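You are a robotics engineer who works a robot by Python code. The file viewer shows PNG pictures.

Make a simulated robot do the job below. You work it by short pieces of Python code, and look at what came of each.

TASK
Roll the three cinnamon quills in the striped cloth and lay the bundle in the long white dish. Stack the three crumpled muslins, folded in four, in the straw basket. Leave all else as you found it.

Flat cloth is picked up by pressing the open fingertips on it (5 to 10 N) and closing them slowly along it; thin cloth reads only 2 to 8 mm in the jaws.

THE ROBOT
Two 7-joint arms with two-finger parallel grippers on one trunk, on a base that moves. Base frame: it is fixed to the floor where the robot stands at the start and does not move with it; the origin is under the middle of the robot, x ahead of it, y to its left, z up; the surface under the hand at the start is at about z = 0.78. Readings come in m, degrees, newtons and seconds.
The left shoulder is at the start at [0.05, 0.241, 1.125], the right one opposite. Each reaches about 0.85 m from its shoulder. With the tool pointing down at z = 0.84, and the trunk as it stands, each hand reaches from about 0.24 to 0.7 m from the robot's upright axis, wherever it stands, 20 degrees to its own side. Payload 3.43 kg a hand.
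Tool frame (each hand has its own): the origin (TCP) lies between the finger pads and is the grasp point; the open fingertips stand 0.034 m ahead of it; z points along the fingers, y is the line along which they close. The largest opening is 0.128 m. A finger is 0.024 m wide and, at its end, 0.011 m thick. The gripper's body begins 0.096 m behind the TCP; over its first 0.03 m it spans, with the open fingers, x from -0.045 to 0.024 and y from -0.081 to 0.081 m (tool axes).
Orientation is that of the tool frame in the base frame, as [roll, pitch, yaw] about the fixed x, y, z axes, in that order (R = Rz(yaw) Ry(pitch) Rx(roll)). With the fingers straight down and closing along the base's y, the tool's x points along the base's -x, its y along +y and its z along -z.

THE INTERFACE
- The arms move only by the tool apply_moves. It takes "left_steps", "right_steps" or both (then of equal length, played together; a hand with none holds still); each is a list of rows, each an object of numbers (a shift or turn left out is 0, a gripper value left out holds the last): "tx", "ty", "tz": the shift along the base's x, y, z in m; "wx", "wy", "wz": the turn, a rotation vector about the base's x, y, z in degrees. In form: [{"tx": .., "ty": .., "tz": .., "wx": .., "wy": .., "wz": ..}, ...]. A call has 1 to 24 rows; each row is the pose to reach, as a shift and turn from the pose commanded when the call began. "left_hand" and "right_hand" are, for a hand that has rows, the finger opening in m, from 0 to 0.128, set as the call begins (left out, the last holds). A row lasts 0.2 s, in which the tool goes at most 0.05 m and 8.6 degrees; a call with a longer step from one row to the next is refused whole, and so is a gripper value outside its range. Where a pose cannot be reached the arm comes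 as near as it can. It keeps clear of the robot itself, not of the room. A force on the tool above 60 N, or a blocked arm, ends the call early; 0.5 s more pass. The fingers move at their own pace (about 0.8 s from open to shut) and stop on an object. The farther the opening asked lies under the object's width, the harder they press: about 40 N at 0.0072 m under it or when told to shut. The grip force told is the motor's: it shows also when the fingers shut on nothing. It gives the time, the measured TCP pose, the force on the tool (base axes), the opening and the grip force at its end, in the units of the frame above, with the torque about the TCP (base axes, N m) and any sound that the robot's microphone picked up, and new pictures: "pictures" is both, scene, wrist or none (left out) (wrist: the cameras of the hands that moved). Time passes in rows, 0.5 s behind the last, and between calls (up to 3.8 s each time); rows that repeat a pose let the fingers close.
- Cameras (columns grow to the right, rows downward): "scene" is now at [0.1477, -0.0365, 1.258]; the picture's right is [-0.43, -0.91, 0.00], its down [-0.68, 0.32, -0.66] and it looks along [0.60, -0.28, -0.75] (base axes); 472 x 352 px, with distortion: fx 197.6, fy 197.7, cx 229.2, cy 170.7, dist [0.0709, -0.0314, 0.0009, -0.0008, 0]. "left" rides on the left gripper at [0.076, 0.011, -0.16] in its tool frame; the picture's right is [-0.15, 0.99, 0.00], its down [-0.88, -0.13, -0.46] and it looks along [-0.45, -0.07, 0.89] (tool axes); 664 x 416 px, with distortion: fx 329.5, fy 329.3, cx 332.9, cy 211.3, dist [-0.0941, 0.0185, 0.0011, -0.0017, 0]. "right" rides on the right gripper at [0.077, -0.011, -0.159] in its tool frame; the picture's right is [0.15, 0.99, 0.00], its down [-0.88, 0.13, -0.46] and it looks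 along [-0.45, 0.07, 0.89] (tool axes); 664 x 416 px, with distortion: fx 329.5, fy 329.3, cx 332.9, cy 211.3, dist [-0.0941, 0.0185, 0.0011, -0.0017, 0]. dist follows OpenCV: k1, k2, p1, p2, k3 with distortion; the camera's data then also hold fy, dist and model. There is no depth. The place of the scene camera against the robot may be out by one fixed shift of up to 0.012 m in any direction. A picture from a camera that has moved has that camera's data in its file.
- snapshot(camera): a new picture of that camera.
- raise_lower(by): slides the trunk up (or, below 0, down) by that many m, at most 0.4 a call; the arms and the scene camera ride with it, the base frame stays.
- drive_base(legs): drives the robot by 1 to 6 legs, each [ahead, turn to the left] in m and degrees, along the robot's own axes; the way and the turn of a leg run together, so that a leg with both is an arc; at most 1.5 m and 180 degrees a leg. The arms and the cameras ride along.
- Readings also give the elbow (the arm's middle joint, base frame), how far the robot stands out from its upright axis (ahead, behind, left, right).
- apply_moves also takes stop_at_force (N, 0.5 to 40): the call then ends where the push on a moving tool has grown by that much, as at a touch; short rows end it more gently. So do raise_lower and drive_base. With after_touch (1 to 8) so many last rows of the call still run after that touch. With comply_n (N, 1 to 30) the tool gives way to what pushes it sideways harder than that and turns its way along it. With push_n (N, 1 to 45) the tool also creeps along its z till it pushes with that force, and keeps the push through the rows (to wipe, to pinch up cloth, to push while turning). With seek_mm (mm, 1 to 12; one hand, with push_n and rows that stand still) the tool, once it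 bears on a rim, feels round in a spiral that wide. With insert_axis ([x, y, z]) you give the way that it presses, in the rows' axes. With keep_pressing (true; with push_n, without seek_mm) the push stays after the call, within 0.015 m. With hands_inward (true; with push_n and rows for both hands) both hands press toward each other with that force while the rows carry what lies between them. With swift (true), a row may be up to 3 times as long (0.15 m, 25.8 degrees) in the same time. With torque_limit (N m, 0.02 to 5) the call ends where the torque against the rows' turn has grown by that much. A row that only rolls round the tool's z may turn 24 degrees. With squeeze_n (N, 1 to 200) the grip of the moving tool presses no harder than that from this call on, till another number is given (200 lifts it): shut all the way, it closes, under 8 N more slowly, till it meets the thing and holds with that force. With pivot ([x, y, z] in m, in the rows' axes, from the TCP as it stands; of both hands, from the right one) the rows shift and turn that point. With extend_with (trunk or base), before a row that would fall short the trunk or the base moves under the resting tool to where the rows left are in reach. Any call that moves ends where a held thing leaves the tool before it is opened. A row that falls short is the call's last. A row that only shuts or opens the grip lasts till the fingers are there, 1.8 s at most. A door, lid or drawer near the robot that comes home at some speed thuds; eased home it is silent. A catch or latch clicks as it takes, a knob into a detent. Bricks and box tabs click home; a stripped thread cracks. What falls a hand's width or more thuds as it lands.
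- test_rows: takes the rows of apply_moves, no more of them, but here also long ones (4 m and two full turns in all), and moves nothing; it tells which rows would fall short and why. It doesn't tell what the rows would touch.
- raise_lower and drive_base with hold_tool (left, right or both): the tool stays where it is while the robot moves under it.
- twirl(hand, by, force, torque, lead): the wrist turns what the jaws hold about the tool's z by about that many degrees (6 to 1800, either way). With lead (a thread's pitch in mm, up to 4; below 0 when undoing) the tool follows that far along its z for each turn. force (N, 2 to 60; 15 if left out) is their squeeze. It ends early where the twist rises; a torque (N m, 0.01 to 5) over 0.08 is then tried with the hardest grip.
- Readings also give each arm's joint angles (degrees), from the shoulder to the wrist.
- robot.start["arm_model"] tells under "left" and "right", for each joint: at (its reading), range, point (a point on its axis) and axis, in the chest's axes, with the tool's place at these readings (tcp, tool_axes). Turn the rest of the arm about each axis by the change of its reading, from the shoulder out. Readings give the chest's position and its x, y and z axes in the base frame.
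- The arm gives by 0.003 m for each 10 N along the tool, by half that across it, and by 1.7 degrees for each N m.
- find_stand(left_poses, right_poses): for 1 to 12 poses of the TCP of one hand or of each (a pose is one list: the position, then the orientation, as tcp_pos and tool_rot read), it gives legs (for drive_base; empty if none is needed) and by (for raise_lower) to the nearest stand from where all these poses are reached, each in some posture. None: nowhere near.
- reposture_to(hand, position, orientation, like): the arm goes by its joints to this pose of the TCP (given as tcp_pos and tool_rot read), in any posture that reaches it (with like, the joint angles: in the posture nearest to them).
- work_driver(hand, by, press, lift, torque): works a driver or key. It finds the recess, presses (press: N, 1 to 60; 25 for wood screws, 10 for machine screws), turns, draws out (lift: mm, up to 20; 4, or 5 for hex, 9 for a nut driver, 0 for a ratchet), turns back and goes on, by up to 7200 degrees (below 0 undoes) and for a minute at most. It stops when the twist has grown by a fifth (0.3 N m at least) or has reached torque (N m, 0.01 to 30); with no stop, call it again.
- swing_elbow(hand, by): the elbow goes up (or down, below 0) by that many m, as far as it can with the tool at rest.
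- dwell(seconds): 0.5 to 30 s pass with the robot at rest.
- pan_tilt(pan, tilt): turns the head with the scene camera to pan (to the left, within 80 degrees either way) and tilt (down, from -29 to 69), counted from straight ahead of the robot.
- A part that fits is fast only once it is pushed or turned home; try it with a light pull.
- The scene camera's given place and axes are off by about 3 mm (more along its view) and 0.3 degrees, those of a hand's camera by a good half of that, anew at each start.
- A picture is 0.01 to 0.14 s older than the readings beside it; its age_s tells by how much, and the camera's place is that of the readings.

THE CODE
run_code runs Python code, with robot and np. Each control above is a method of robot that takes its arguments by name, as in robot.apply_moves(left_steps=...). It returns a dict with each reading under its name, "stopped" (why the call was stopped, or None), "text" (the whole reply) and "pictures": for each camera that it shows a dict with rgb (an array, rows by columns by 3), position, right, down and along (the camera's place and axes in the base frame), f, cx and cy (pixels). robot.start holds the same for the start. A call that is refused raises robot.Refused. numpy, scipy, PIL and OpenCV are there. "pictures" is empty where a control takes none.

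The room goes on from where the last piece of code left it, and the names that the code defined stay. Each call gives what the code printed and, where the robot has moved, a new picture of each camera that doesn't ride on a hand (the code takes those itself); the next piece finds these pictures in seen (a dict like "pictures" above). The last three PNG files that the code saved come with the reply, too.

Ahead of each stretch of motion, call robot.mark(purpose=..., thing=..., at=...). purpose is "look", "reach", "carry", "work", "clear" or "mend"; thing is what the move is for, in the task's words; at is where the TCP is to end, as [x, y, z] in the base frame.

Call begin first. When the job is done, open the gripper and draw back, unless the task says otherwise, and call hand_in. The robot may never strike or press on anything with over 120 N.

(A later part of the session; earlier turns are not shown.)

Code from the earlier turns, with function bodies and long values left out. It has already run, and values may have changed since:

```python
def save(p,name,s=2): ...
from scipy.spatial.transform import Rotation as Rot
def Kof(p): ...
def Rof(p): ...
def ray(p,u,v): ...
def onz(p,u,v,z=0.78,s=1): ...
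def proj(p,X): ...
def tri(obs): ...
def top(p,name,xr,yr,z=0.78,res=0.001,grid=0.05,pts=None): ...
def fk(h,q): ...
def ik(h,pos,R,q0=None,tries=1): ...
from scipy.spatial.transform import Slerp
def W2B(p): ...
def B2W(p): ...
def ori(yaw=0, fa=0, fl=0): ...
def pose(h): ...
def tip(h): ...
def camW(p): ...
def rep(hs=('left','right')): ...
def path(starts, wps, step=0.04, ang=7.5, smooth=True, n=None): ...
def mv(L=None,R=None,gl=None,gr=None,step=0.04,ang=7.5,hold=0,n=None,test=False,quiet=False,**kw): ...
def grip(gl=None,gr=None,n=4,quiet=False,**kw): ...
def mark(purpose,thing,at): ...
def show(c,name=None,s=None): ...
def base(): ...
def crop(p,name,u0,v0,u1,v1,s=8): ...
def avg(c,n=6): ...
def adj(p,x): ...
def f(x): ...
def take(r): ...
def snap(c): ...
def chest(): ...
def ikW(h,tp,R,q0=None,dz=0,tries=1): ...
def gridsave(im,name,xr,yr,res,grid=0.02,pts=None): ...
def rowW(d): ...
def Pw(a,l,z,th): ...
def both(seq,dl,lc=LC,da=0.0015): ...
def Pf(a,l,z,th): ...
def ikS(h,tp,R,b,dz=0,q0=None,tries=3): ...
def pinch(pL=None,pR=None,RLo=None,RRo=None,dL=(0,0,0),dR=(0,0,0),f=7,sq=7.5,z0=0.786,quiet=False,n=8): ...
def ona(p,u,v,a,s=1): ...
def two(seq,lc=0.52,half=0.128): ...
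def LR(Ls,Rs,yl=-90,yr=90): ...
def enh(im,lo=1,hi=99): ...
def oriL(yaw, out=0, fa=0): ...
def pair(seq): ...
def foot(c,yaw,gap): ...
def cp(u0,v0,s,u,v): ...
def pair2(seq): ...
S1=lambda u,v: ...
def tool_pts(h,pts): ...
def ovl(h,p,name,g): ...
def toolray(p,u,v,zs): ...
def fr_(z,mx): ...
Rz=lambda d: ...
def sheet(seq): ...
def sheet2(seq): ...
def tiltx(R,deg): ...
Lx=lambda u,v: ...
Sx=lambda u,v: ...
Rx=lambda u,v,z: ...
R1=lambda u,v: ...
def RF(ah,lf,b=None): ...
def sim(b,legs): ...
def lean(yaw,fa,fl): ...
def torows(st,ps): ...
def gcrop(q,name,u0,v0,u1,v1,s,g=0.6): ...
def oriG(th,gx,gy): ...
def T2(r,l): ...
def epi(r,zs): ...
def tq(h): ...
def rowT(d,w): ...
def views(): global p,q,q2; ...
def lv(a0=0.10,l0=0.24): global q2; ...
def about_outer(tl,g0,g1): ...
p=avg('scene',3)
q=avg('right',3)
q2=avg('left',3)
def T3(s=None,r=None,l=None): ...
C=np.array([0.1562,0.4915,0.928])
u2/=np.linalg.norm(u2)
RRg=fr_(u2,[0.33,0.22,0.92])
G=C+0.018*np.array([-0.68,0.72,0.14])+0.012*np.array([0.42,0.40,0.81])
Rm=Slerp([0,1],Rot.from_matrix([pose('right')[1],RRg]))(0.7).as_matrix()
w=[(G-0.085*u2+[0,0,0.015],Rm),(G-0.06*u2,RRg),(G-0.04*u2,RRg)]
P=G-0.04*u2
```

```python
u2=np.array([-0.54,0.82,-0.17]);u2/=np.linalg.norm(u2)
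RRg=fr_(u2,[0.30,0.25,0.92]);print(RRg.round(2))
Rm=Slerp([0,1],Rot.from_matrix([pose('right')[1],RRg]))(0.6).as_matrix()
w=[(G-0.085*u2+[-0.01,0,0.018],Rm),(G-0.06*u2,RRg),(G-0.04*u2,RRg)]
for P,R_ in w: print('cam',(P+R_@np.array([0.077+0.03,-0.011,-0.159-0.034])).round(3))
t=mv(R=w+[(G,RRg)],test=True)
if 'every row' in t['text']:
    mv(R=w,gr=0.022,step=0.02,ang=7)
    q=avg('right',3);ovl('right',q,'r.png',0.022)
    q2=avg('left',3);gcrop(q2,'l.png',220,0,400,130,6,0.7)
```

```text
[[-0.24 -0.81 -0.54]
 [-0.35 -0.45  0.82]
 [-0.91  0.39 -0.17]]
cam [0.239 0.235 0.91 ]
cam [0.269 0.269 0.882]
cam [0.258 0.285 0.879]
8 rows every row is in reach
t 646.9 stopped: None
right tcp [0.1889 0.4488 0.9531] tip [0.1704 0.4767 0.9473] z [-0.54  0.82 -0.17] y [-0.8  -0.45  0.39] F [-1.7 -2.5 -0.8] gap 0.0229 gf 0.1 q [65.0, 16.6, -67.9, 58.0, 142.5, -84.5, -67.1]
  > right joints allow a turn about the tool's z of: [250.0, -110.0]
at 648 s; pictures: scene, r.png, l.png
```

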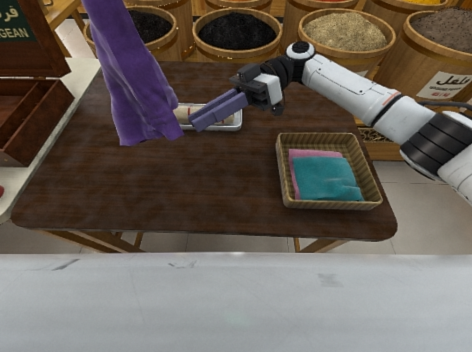

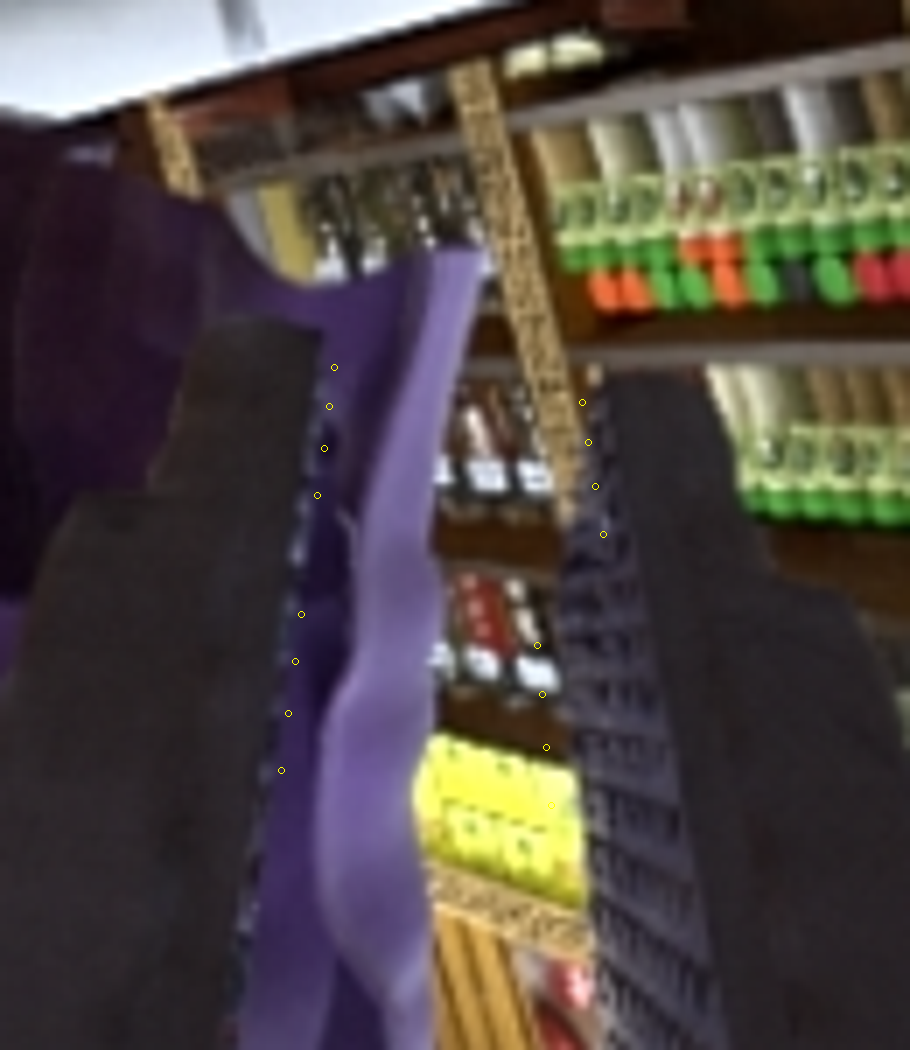

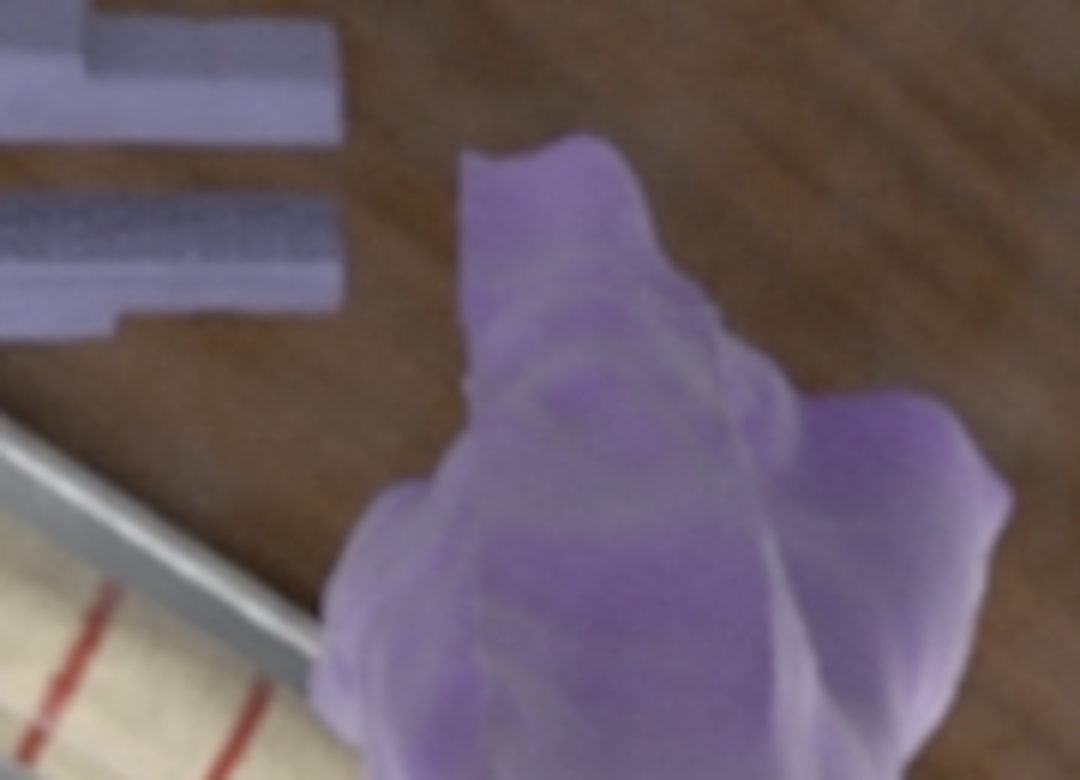

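```python
a=cp(270,110,7,435,250);b=cp(220,0,6,463,150)
X,e=tri([(q,a[0],a[1],1),(q2,b[0],b[1],1)]);print(X,e)
P,R_=pose('right');loc=R_.T@(X-tip('right'));print('corner in tool',loc)
G=tip('right')+R_@np.array([np.clip(loc[0]-0.012,-0.006,0.006),np.clip(loc[1]+0.001,-0.004,0.004),np.clip(loc[2]+0.021,0.03,0.048)])
mv(R=[(G,RRg)],step=0.012)
q=avg('right',2);ovl('right',q,'r.png',0.022)
q2=avg('left',2);gcrop(q2,'l.png',220,0,400,130,6,0.7)
```

```text
[0.15561204 0.49196432 0.92666455] [np.float64(0.00011731142751650888), np.float64(0.00011731142751647821)]
corner in tool [ 0.0169164  -0.00299266  0.02415368]
t 648.9 stopped: None
right tcp [0.165  0.4855 0.9396] tip [0.1465 0.5134 0.9338] z [-0.54  0.82 -0.17] y [-0.8  -0.45  0.39] F [-3.  -2.7 -1.1] gap 0.0229 gf 0.0 q [62.2, 14.4, -68.3, 62.4, 140.1, -78.5, -65.7]
  > right joints allow a turn about the tool's z of: [250.0, -110.0]
at 649 s; pictures: scene, r.png, l.png
```

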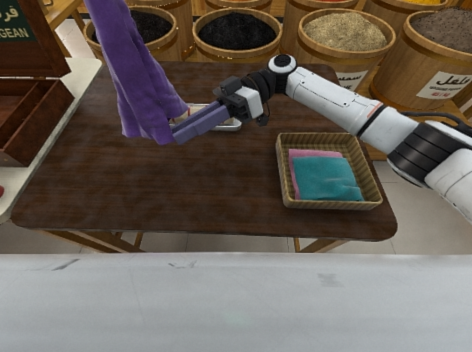

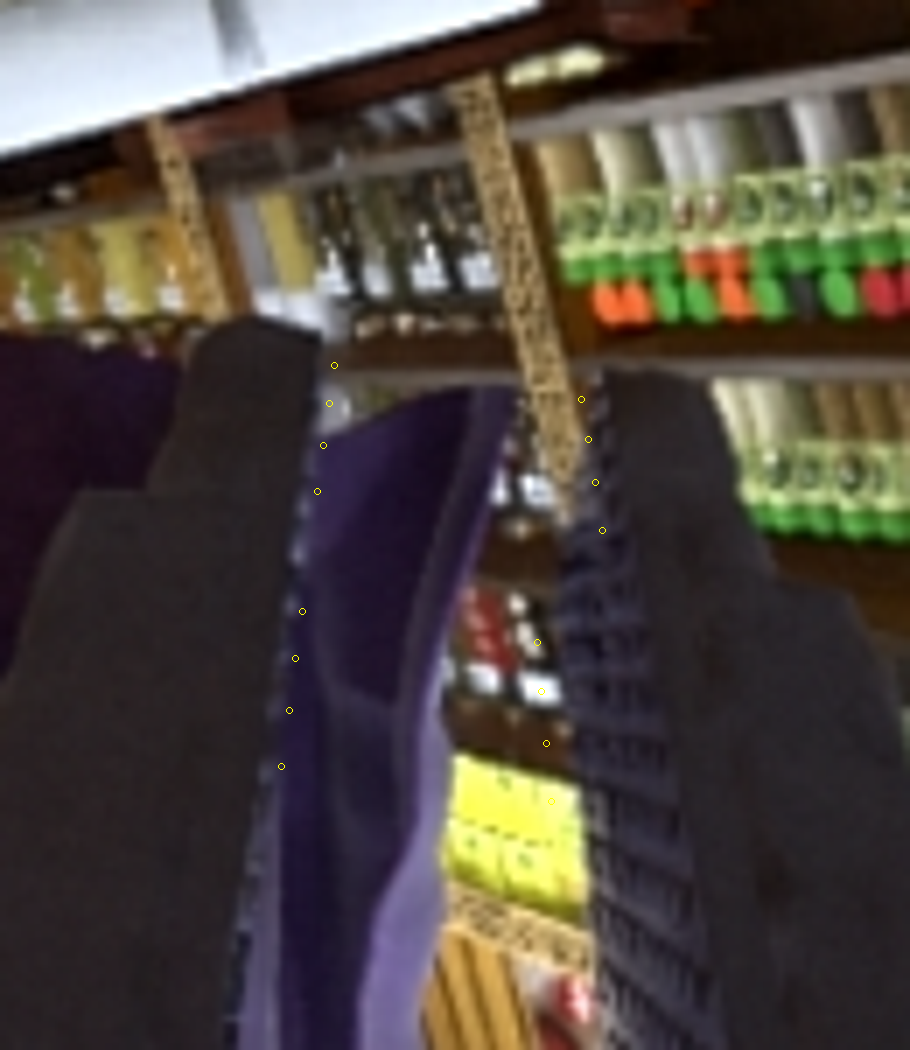

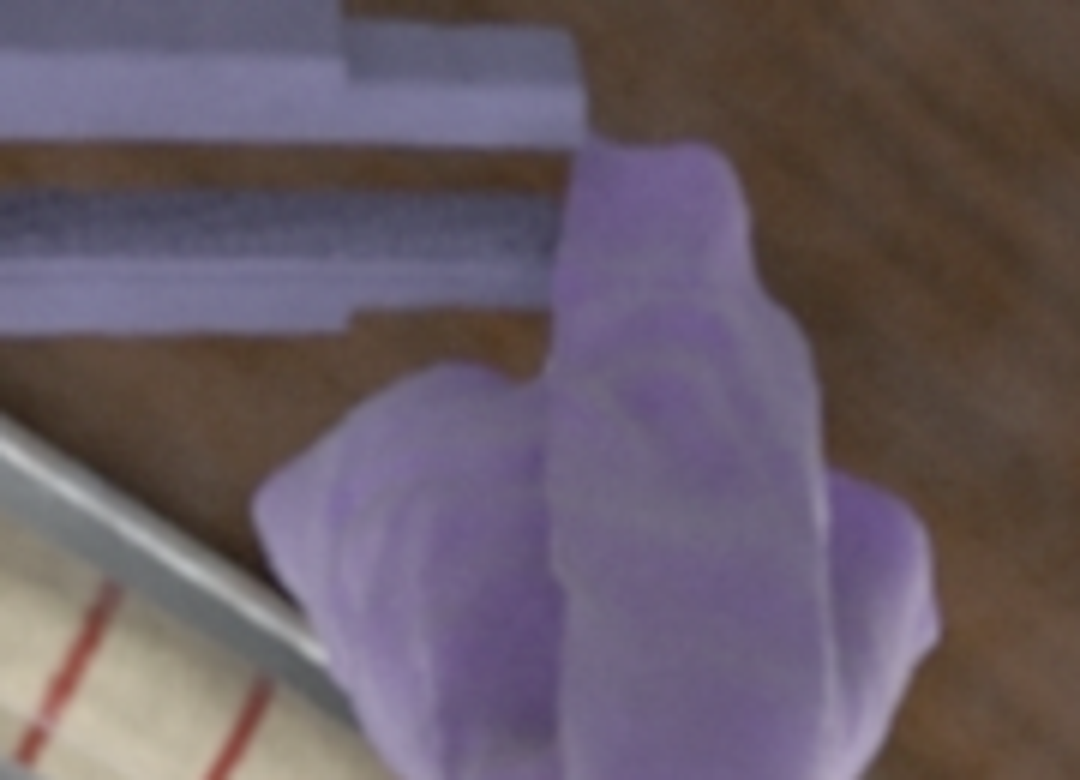

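```python
G=tip('right')+R_@np.array([0.002,0.005,0.0])
mv(R=[(G,RRg)],gr=0.017,step=0.006)
take(robot.dwell(seconds=1.0))
q=avg('right',2);ovl('right',q,'r.png',0.017)
q2=avg('left',2);gcrop(q2,'l.png',220,0,400,130,6,0.7)
```

```text
t 649.9 stopped: None
right tcp [0.16   0.4823 0.94  ] tip [0.1418 0.5103 0.9342] z [-0.54  0.83 -0.17] y [-0.81 -0.45  0.38] F [-3.4 -1.8 -1.7] gap 0.018 gf 0.2 q [61.5, 15.8, -68.1, 65.1, 139.8, -77.3, -65.4]
  > right joints allow a turn about the tool's z of: [250.0, -110.0]
at 653 s; pictures: scene, r.png, l.png
```

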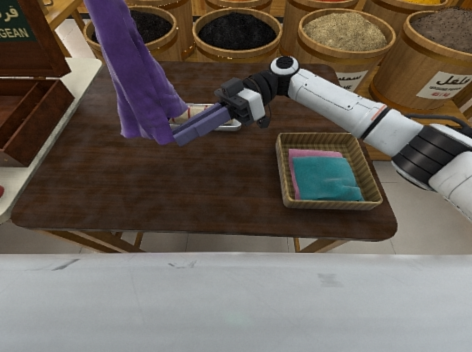

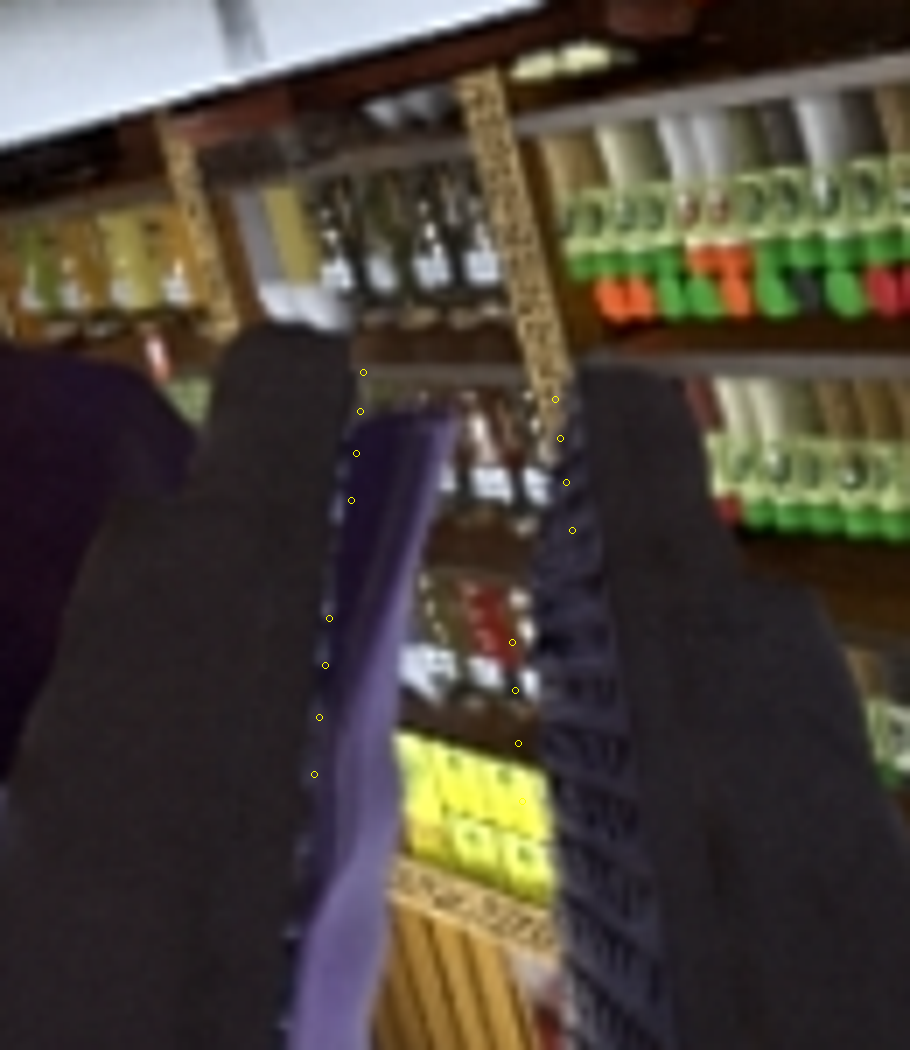

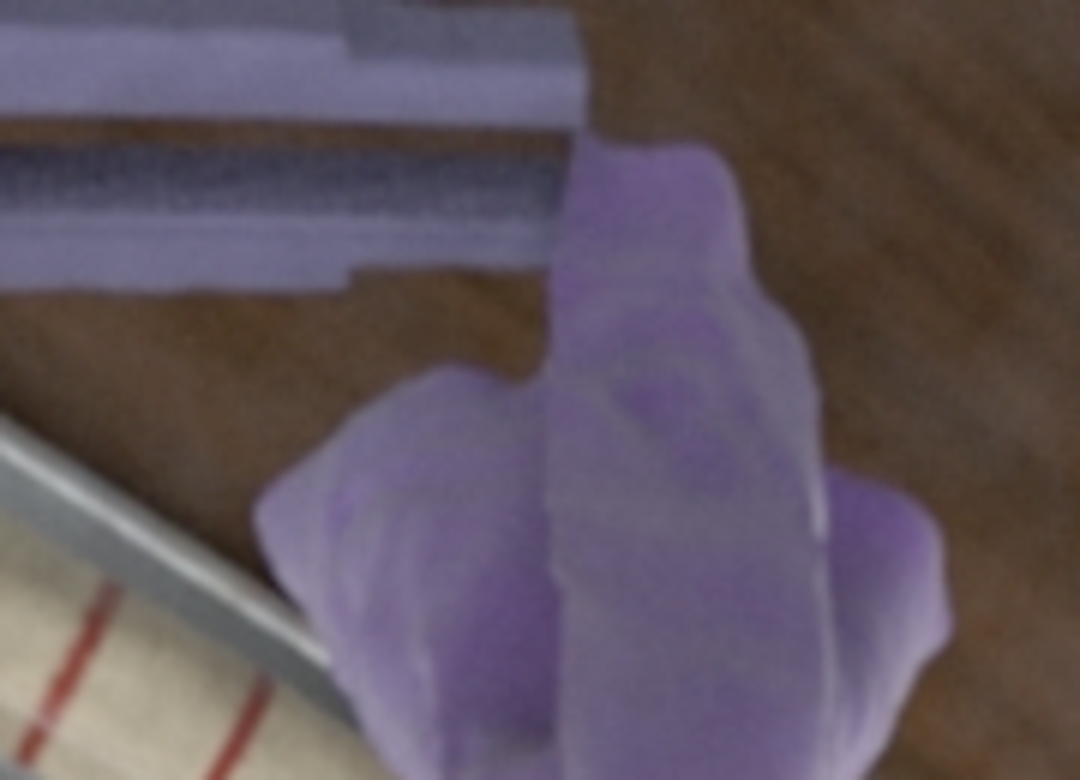

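```python
q=avg('right',6);q2=avg('left',4)
a=cp(270,110,7,432,412);b=cp(220,0,6,578,128)
X,e=tri([(q,a[0],a[1],1),(q2,b[0],b[1],1)]);print(X,e)
P,R_=pose('right');loc=R_.T@(X-tip('right'));print('corner in tool',loc)
gcrop(q,'r.png',180,100,400,300,5,0.45)
```

```text
[0.13986677 0.50871143 0.9251574 ] [np.float64(0.0009487170209337625), np.float64(0.000948717020933698)]
corner in tool [ 0.00930317 -0.00113183  0.00102603]
at 653 s; pictures: r.png
```

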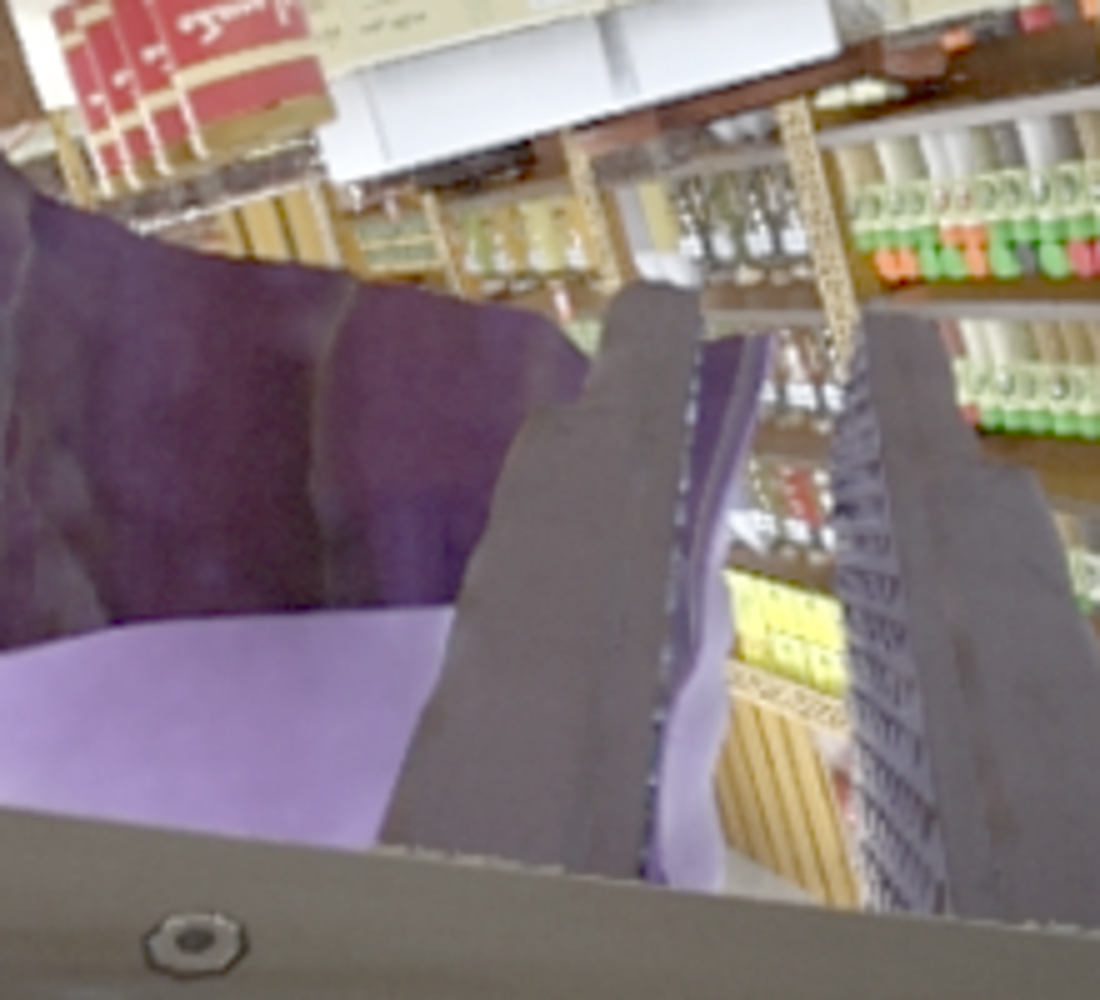

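```python
G=tip('right')+R_@np.array([0.001,0.001,0.019])
mv(R=[(G,RRg)],step=0.008)
q=avg('right',2);ovl('right',q,'r.png',0.017)
q2=avg('left',2);gcrop(q2,'l.png',220,0,400,130,6,0.7)
```

```text
t 653.6 stopped: None
right tcp [0.1484 0.497  0.9368] tip [0.1301 0.5251 0.931 ] z [-0.54  0.82 -0.17] y [-0.81 -0.45  0.38] F [-3.7 -1.9 -0.9] gap 0.018 gf 0.0 q [61.4, 15.3, -69.9, 67.2, 140.2, -74.2, -65.1]
  > right joints allow a turn about the tool's z of: [250.0, -110.0]
at 654 s; pictures: scene, r.png, l.png
```

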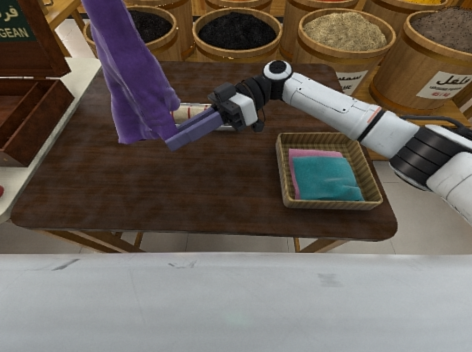

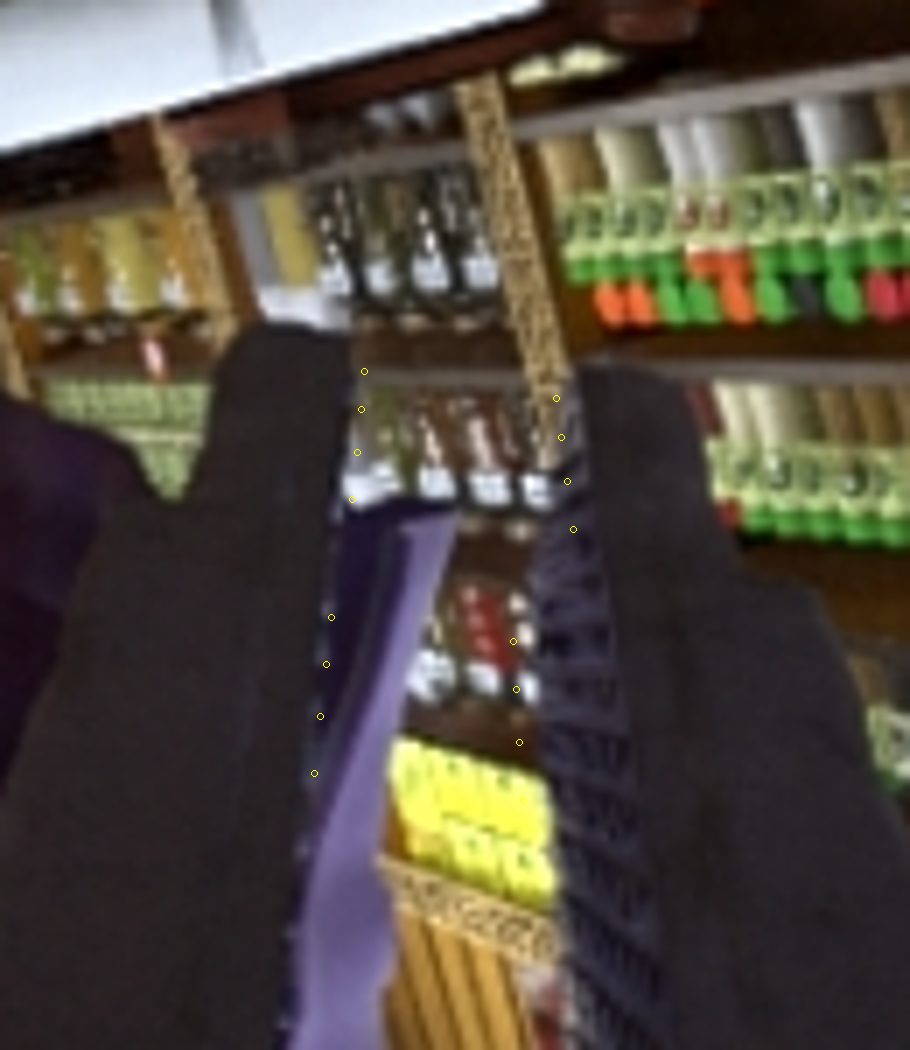

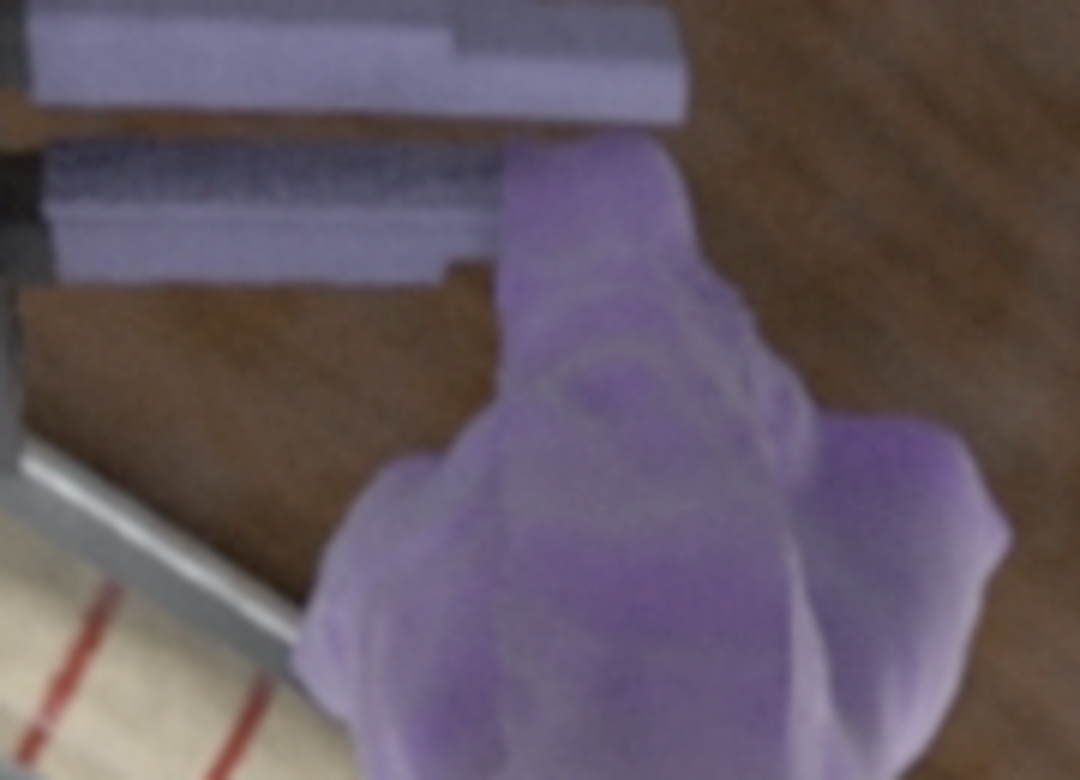

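```python
q=avg('right',2);q2=avg('left',2)
G=tip('right')+R_@np.array([-0.003,-0.002,-0.005])
mv(R=[(G,RRg)],step=0.01,quiet=True)
q=avg('right',1);ovl('right',q,'r0.png',0.017)
grip(gr=0.0,n=1,squeeze_n=20)
q=avg('right',2);ovl('right',q,'r.png',0.002)
q2=avg('left',2);gcrop(q2,'l.png',220,0,400,130,6,0.7)
```

```text
t 657.4 stopped: None
right tcp [0.1545 0.4942 0.9392] tip [0.136  0.5221 0.9334] z [-0.54  0.82 -0.17] y [-0.8  -0.45  0.39] F [-4.4 -1.7 -2.2] gap 0.0018 gf 20.5 q [62.1, 14.7, -69.6, 65.2, 140.4, -75.9, -65.0]
  > right joints allow a turn about the tool's z of: [250.0, -110.0]
at 658 s; pictures: scene, r0.png, r.png, l.png
```

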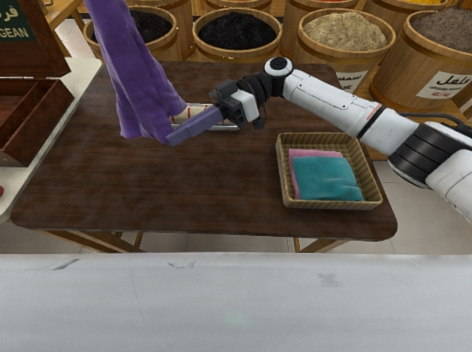

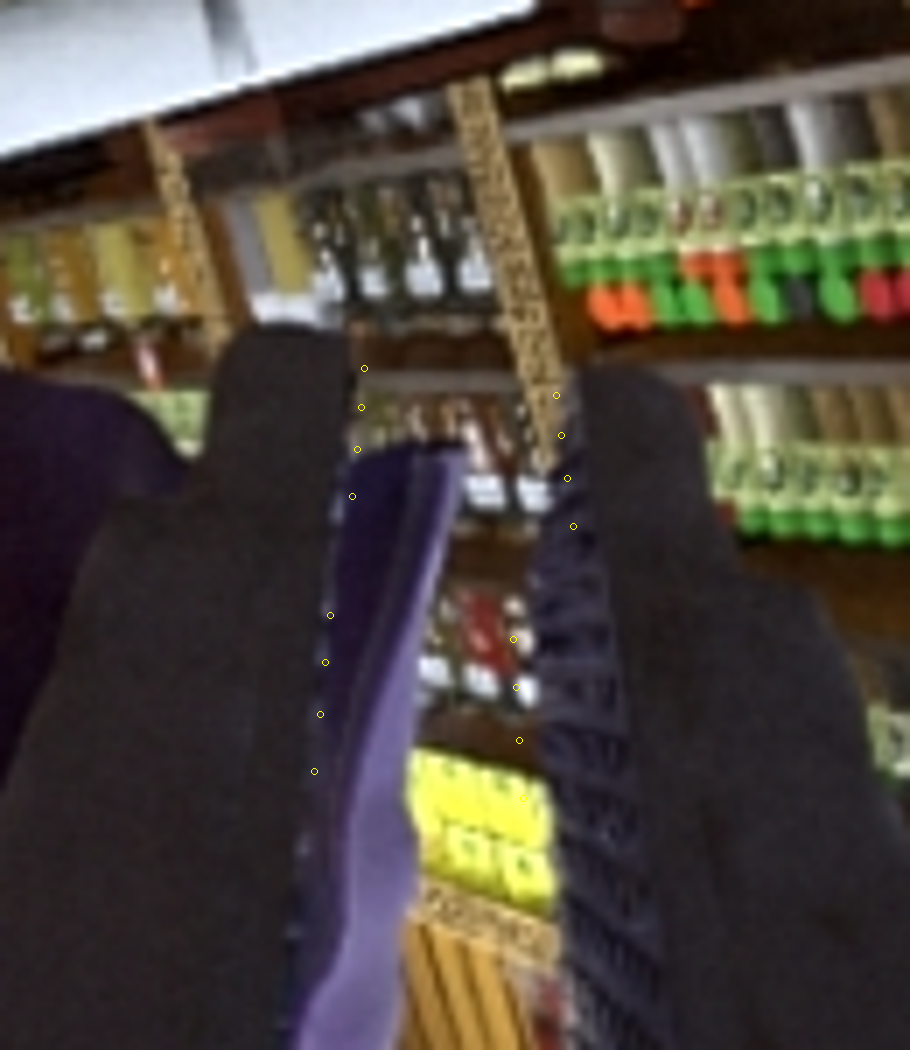

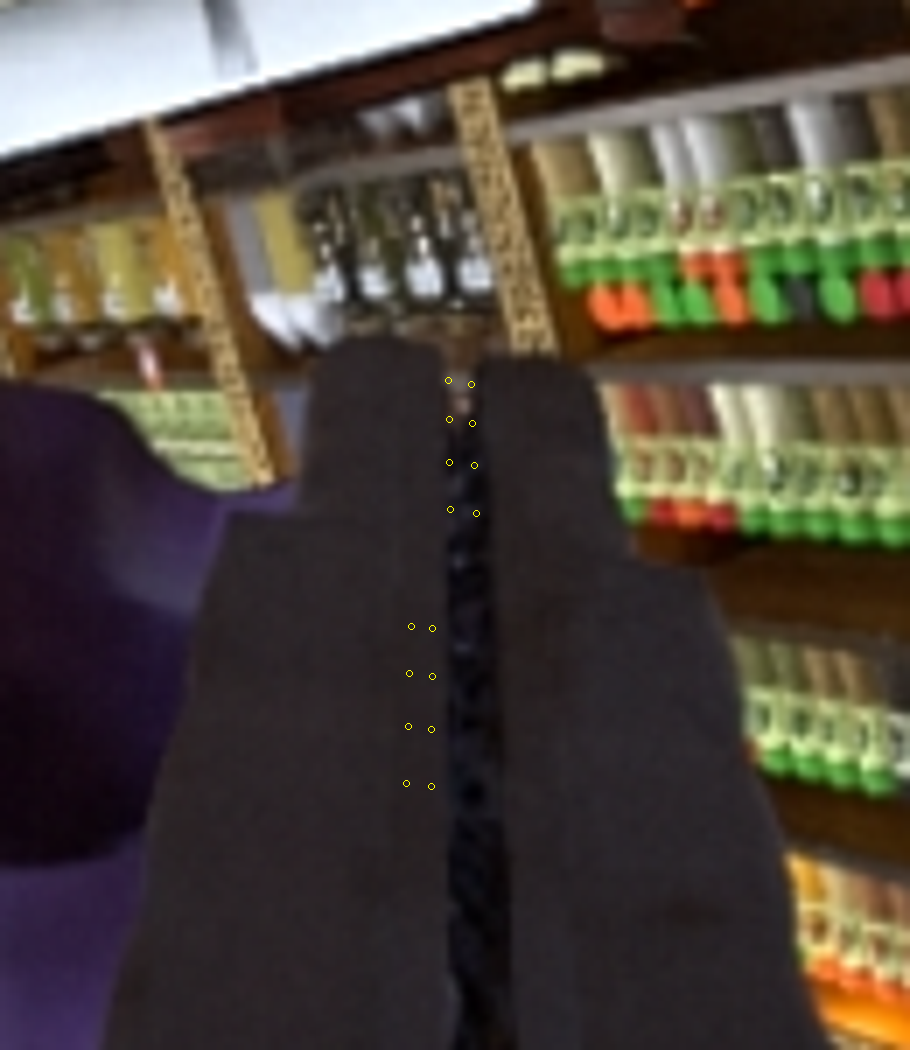

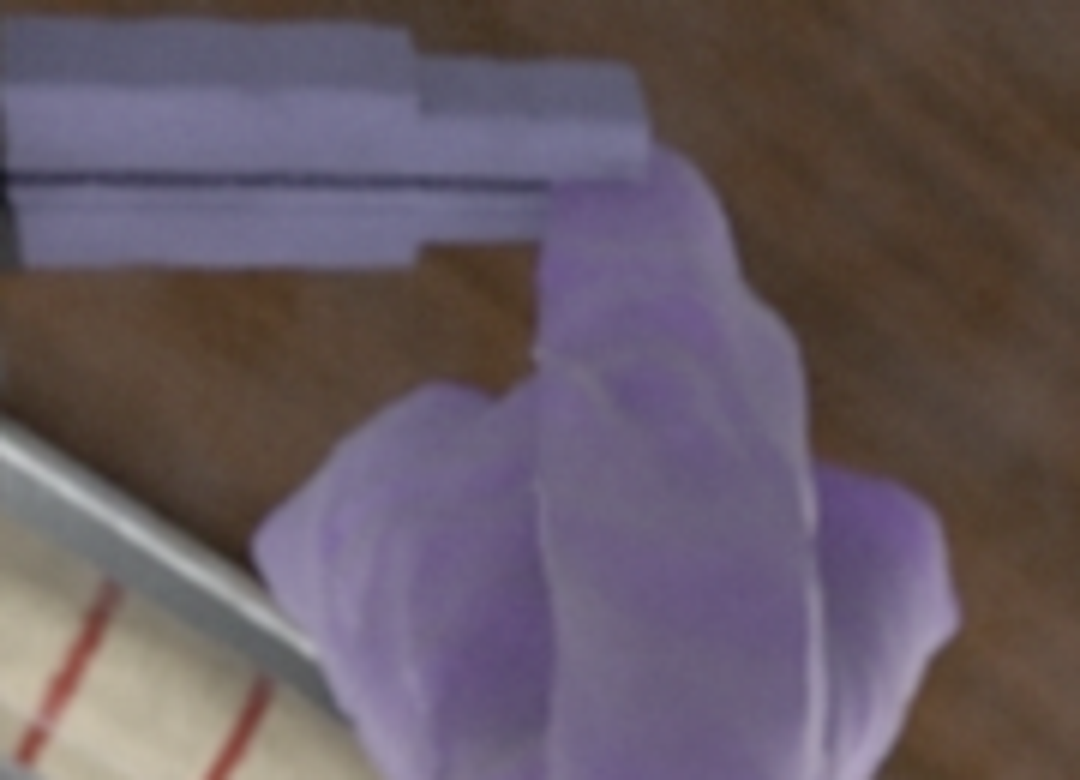

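```python
wL=[((0.17,0.56,1.175),oriL(65,-10)),((0.15,0.575,1.15),oriL(85,-32)),((0.13,0.585,1.13),oriL(90,-48)),((0.12,0.59,1.12),oriL(90,-55))]
wR=[((0.135,0.48,0.947),fr_((-0.25,0.93,-0.35),(0.15,0.3,0.93))),((0.128,0.41,0.995),oriL(92,50)),((0.122,0.36,1.06),oriL(90,28)),((0.12,0.348,1.12),oriL(90,8))]
ex=[((0.085,0.595,1.06),oriL(90,-55)),((0.255,0.595,0.92),oriL(90,-55,-4)),((0.11,0.595,0.795),oriL(90,-55,10))]
t0=mv(L=wL+ex,test=True)
t=mv(L=wL,R=wR,test=True)
if 'every row' in t['text'] and 'every row' in t0['text']:
    mark('work','purple muslin',wR[-1][0])
    mv(L=wL,R=wR,step=0.03,ang=7)
```

```text
24 rows every row is in reach
15 rows every row is in reach
t 662.0 stopped: None
left tcp [0.1201 0.6178 1.1396] tip [0.1201 0.5899 1.1201] z [ 0.   -0.82 -0.57] y [-1. -0.  0.] F [-0.4  2.5  0.8] gap 0.0018 gf 19.3 q [132.2, 73.6, -113.4, 101.6, 153.7, -78.6, 117.2]
right tcp [0.1193 0.3435 1.1537] tip [0.1192 0.3482 1.12  ] z [-0.    0.14 -0.99] y [-1.  0.  0.] F [ 0.2 -0.4 -1.8] gap 0.0018 gf 20.2 q [119.8, 24.2, -79.3, 93.0, 121.8, -101.9, -10.7]
  > left joints allow a turn about the tool's z of: [300.0, -60.0]
  > right joints allow a turn about the tool's z of: [210.0, -160.0]
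at 662 s; pictures: scene
```

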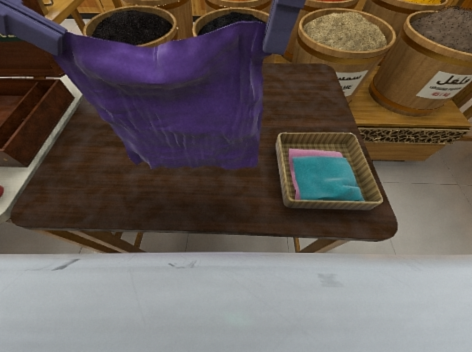

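```python
p=avg('scene',3);q=avg('right',2);q2=avg('left',2)
gcrop(p,'s.png',40,0,360,220,3,0.8);save(q,'r.png',1);save(q2,'l.png',1)
```

```text
at 663 s; pictures: s.png, r.png, l.png
```

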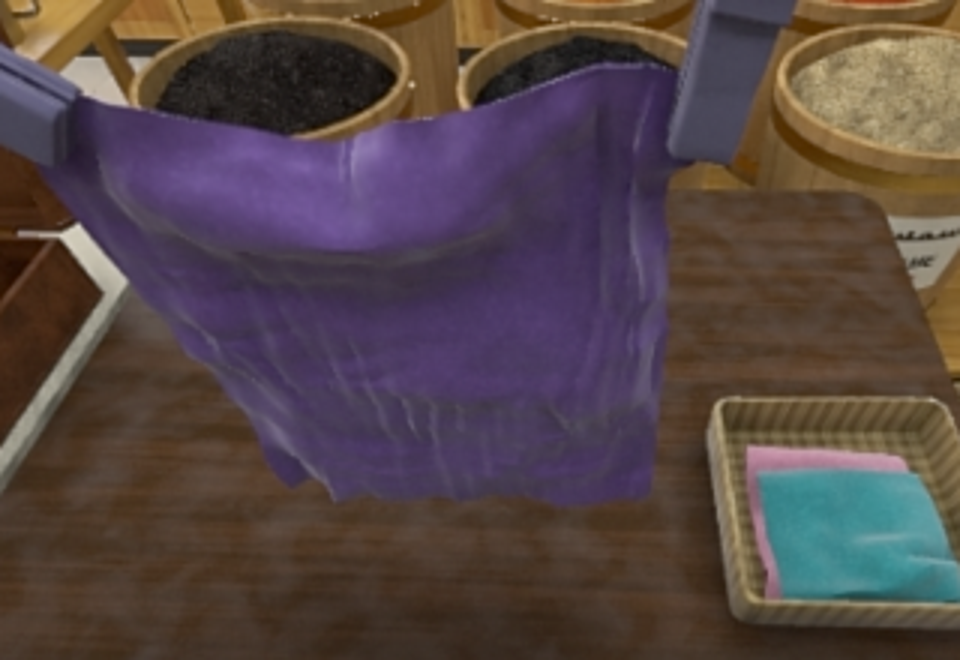

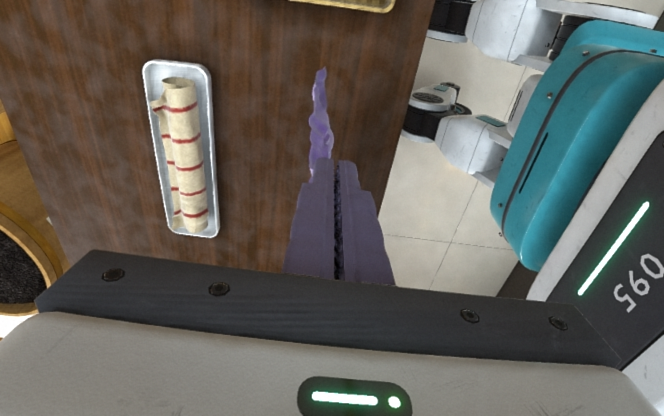

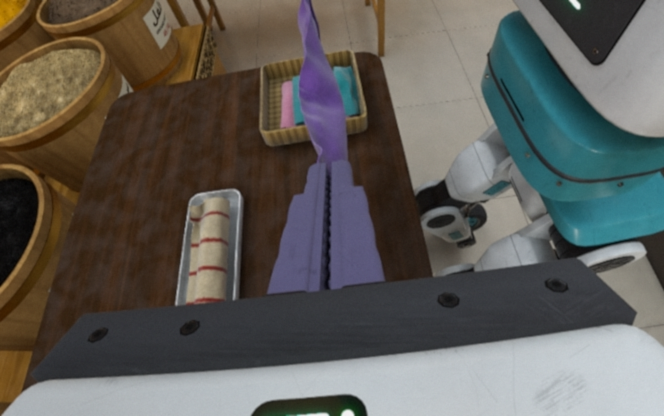

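```python
a=cp(40,0,3,650,497);print('BR',tri([(p,a[0],a[1],1),(q,324,67,1)]))
for nm,(u,v) in dict(BL=(290,487),TL=(80,97),TR=(678,70),eL=(48,168),eR=(668,160)).items():
    a=cp(40,0,3,u,v);print(nm,ona(p,a[0],a[1],0.12).round(4),ona(p,a[0],a[1],0.135).round(4))
hem=[(80,97),(170,115),(250,130),(320,140),(365,137),(420,120),(470,108),(540,88),(600,65),(640,63),(678,70)]
H=np.array([ona(p,*cp(40,0,3,u,v),0.125) for u,v in hem]);print(np.linalg.norm(np.diff(H,axis=0),axis=1).sum())
p=avg('scene',6);gcrop(p,'s.png',220,0,320,110,9,0.6);gcrop(q,'r.png',290,50,380,200,6,1.0)
```

```text
BR (array([0.13597686, 0.33395158, 0.85279114]), [np.float64(1.3489952996625142e-05), np.float64(1.348995299660478e-05)])
BL [0.12   0.6043 0.8774] [0.135  0.6175 0.8546]
TL [0.12   0.5772 1.134 ] [0.135  0.5887 1.127 ]
TR [0.12   0.3601 1.1471] [0.135  0.3582 1.1409]
eL [0.12   0.6085 1.1074] [0.135  0.622  1.0987]
eR [0.12   0.3591 1.1174] [0.135  0.3572 1.1094]
0.22637410193800617
at 663 s; pictures: s.png, r.png
```

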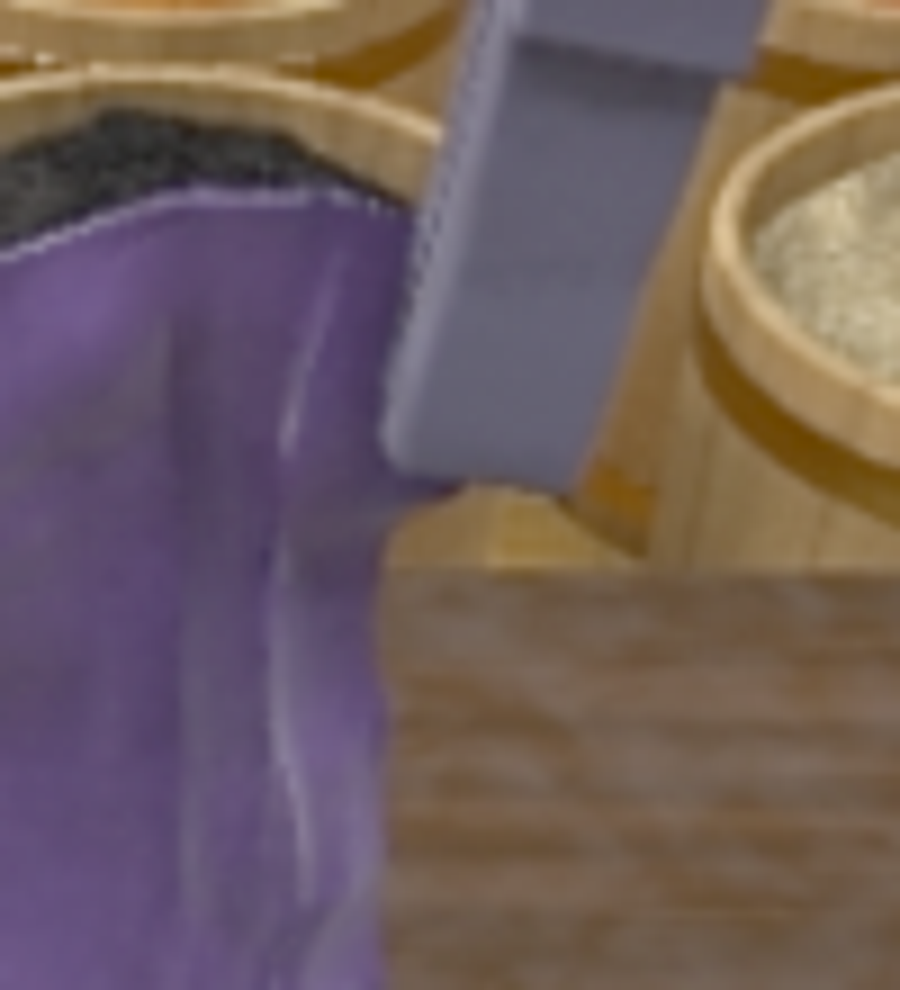

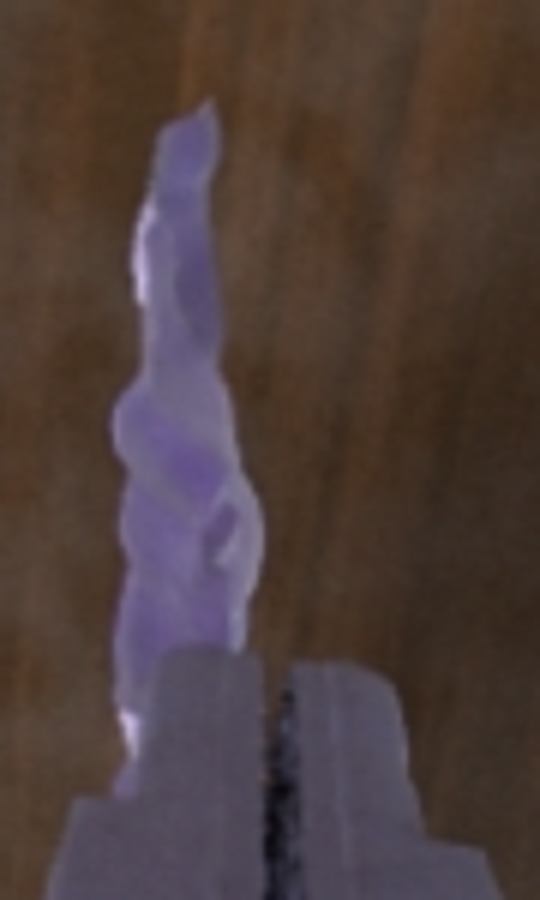

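```python
def sh(seq): # (a,z,fa,lL,lR)
    return [((a,lL,z),oriL(90,-55,fa)) for a,z,fa,lL,lR in seq],[((a,lR,z),oriL(90,4,fa)) for a,z,fa,lL,lR in seq]
L,R=sh([(0.075,1.062,0,0.622,0.368),(0.10,1.033,-4,0.622,0.368),(0.145,0.997,-8,0.622,0.368),(0.195,0.953,-8,0.622,0.368),(0.235,0.918,-4,0.622,0.368)])
t=mv(L=L,R=R,test=True)
def views():
    global p,q,q2
    p=avg('scene',3);q=avg('right',2);q2=avg('left',2)
    top(p,'s.png',(0.02,0.32),(0.30,0.70),res=0.0004)
    top(q,'r.png',(0.05,0.27),(0.28,0.50),z=0.782,res=0.0003,grid=0.02)
    q2g=dict(q2);q2g['rgb']=(255*(q2['rgb']/255)**0.7).astype(np.uint8)
    top(q2g,'l.png',(0.03,0.28),(0.34,0.68),z=0.782,res=0.0004,grid=0.02)
if 'every row' in t['text']:
    mark('work','purple muslin',R[-1][0])
    mv(L=L,R=R,step=0.018)
    views()
```

```text
9 rows every row is in reach
t 666.7 stopped: None
left tcp [0.237  0.6498 0.9376] tip [0.2356 0.622  0.9181] z [-0.04 -0.82 -0.57] y [-1.    0.    0.07] F [-0.   3.9  1.1] gap 0.0018 gf 19.3 q [88.2, 57.4, -98.0, 70.6, 148.2, -78.0, 91.6]
right tcp [0.2379 0.3657 0.9519] tip [0.2356 0.3681 0.9181] z [-0.07  0.07 -1.  ] y [-1.   -0.    0.07] F [-1.4 -0.3 -0.6] gap 0.0018 gf 20.6 q [99.9, 14.6, -94.3, 75.2, 105.0, -88.9, -27.8]
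  > left joints allow a turn about the tool's z of: [270.0, -90.0]
  > right joints allow a turn about the tool's z of: [220.0, -140.0]
at 667 s; pictures: scene, s.png, r.png, l.png
```

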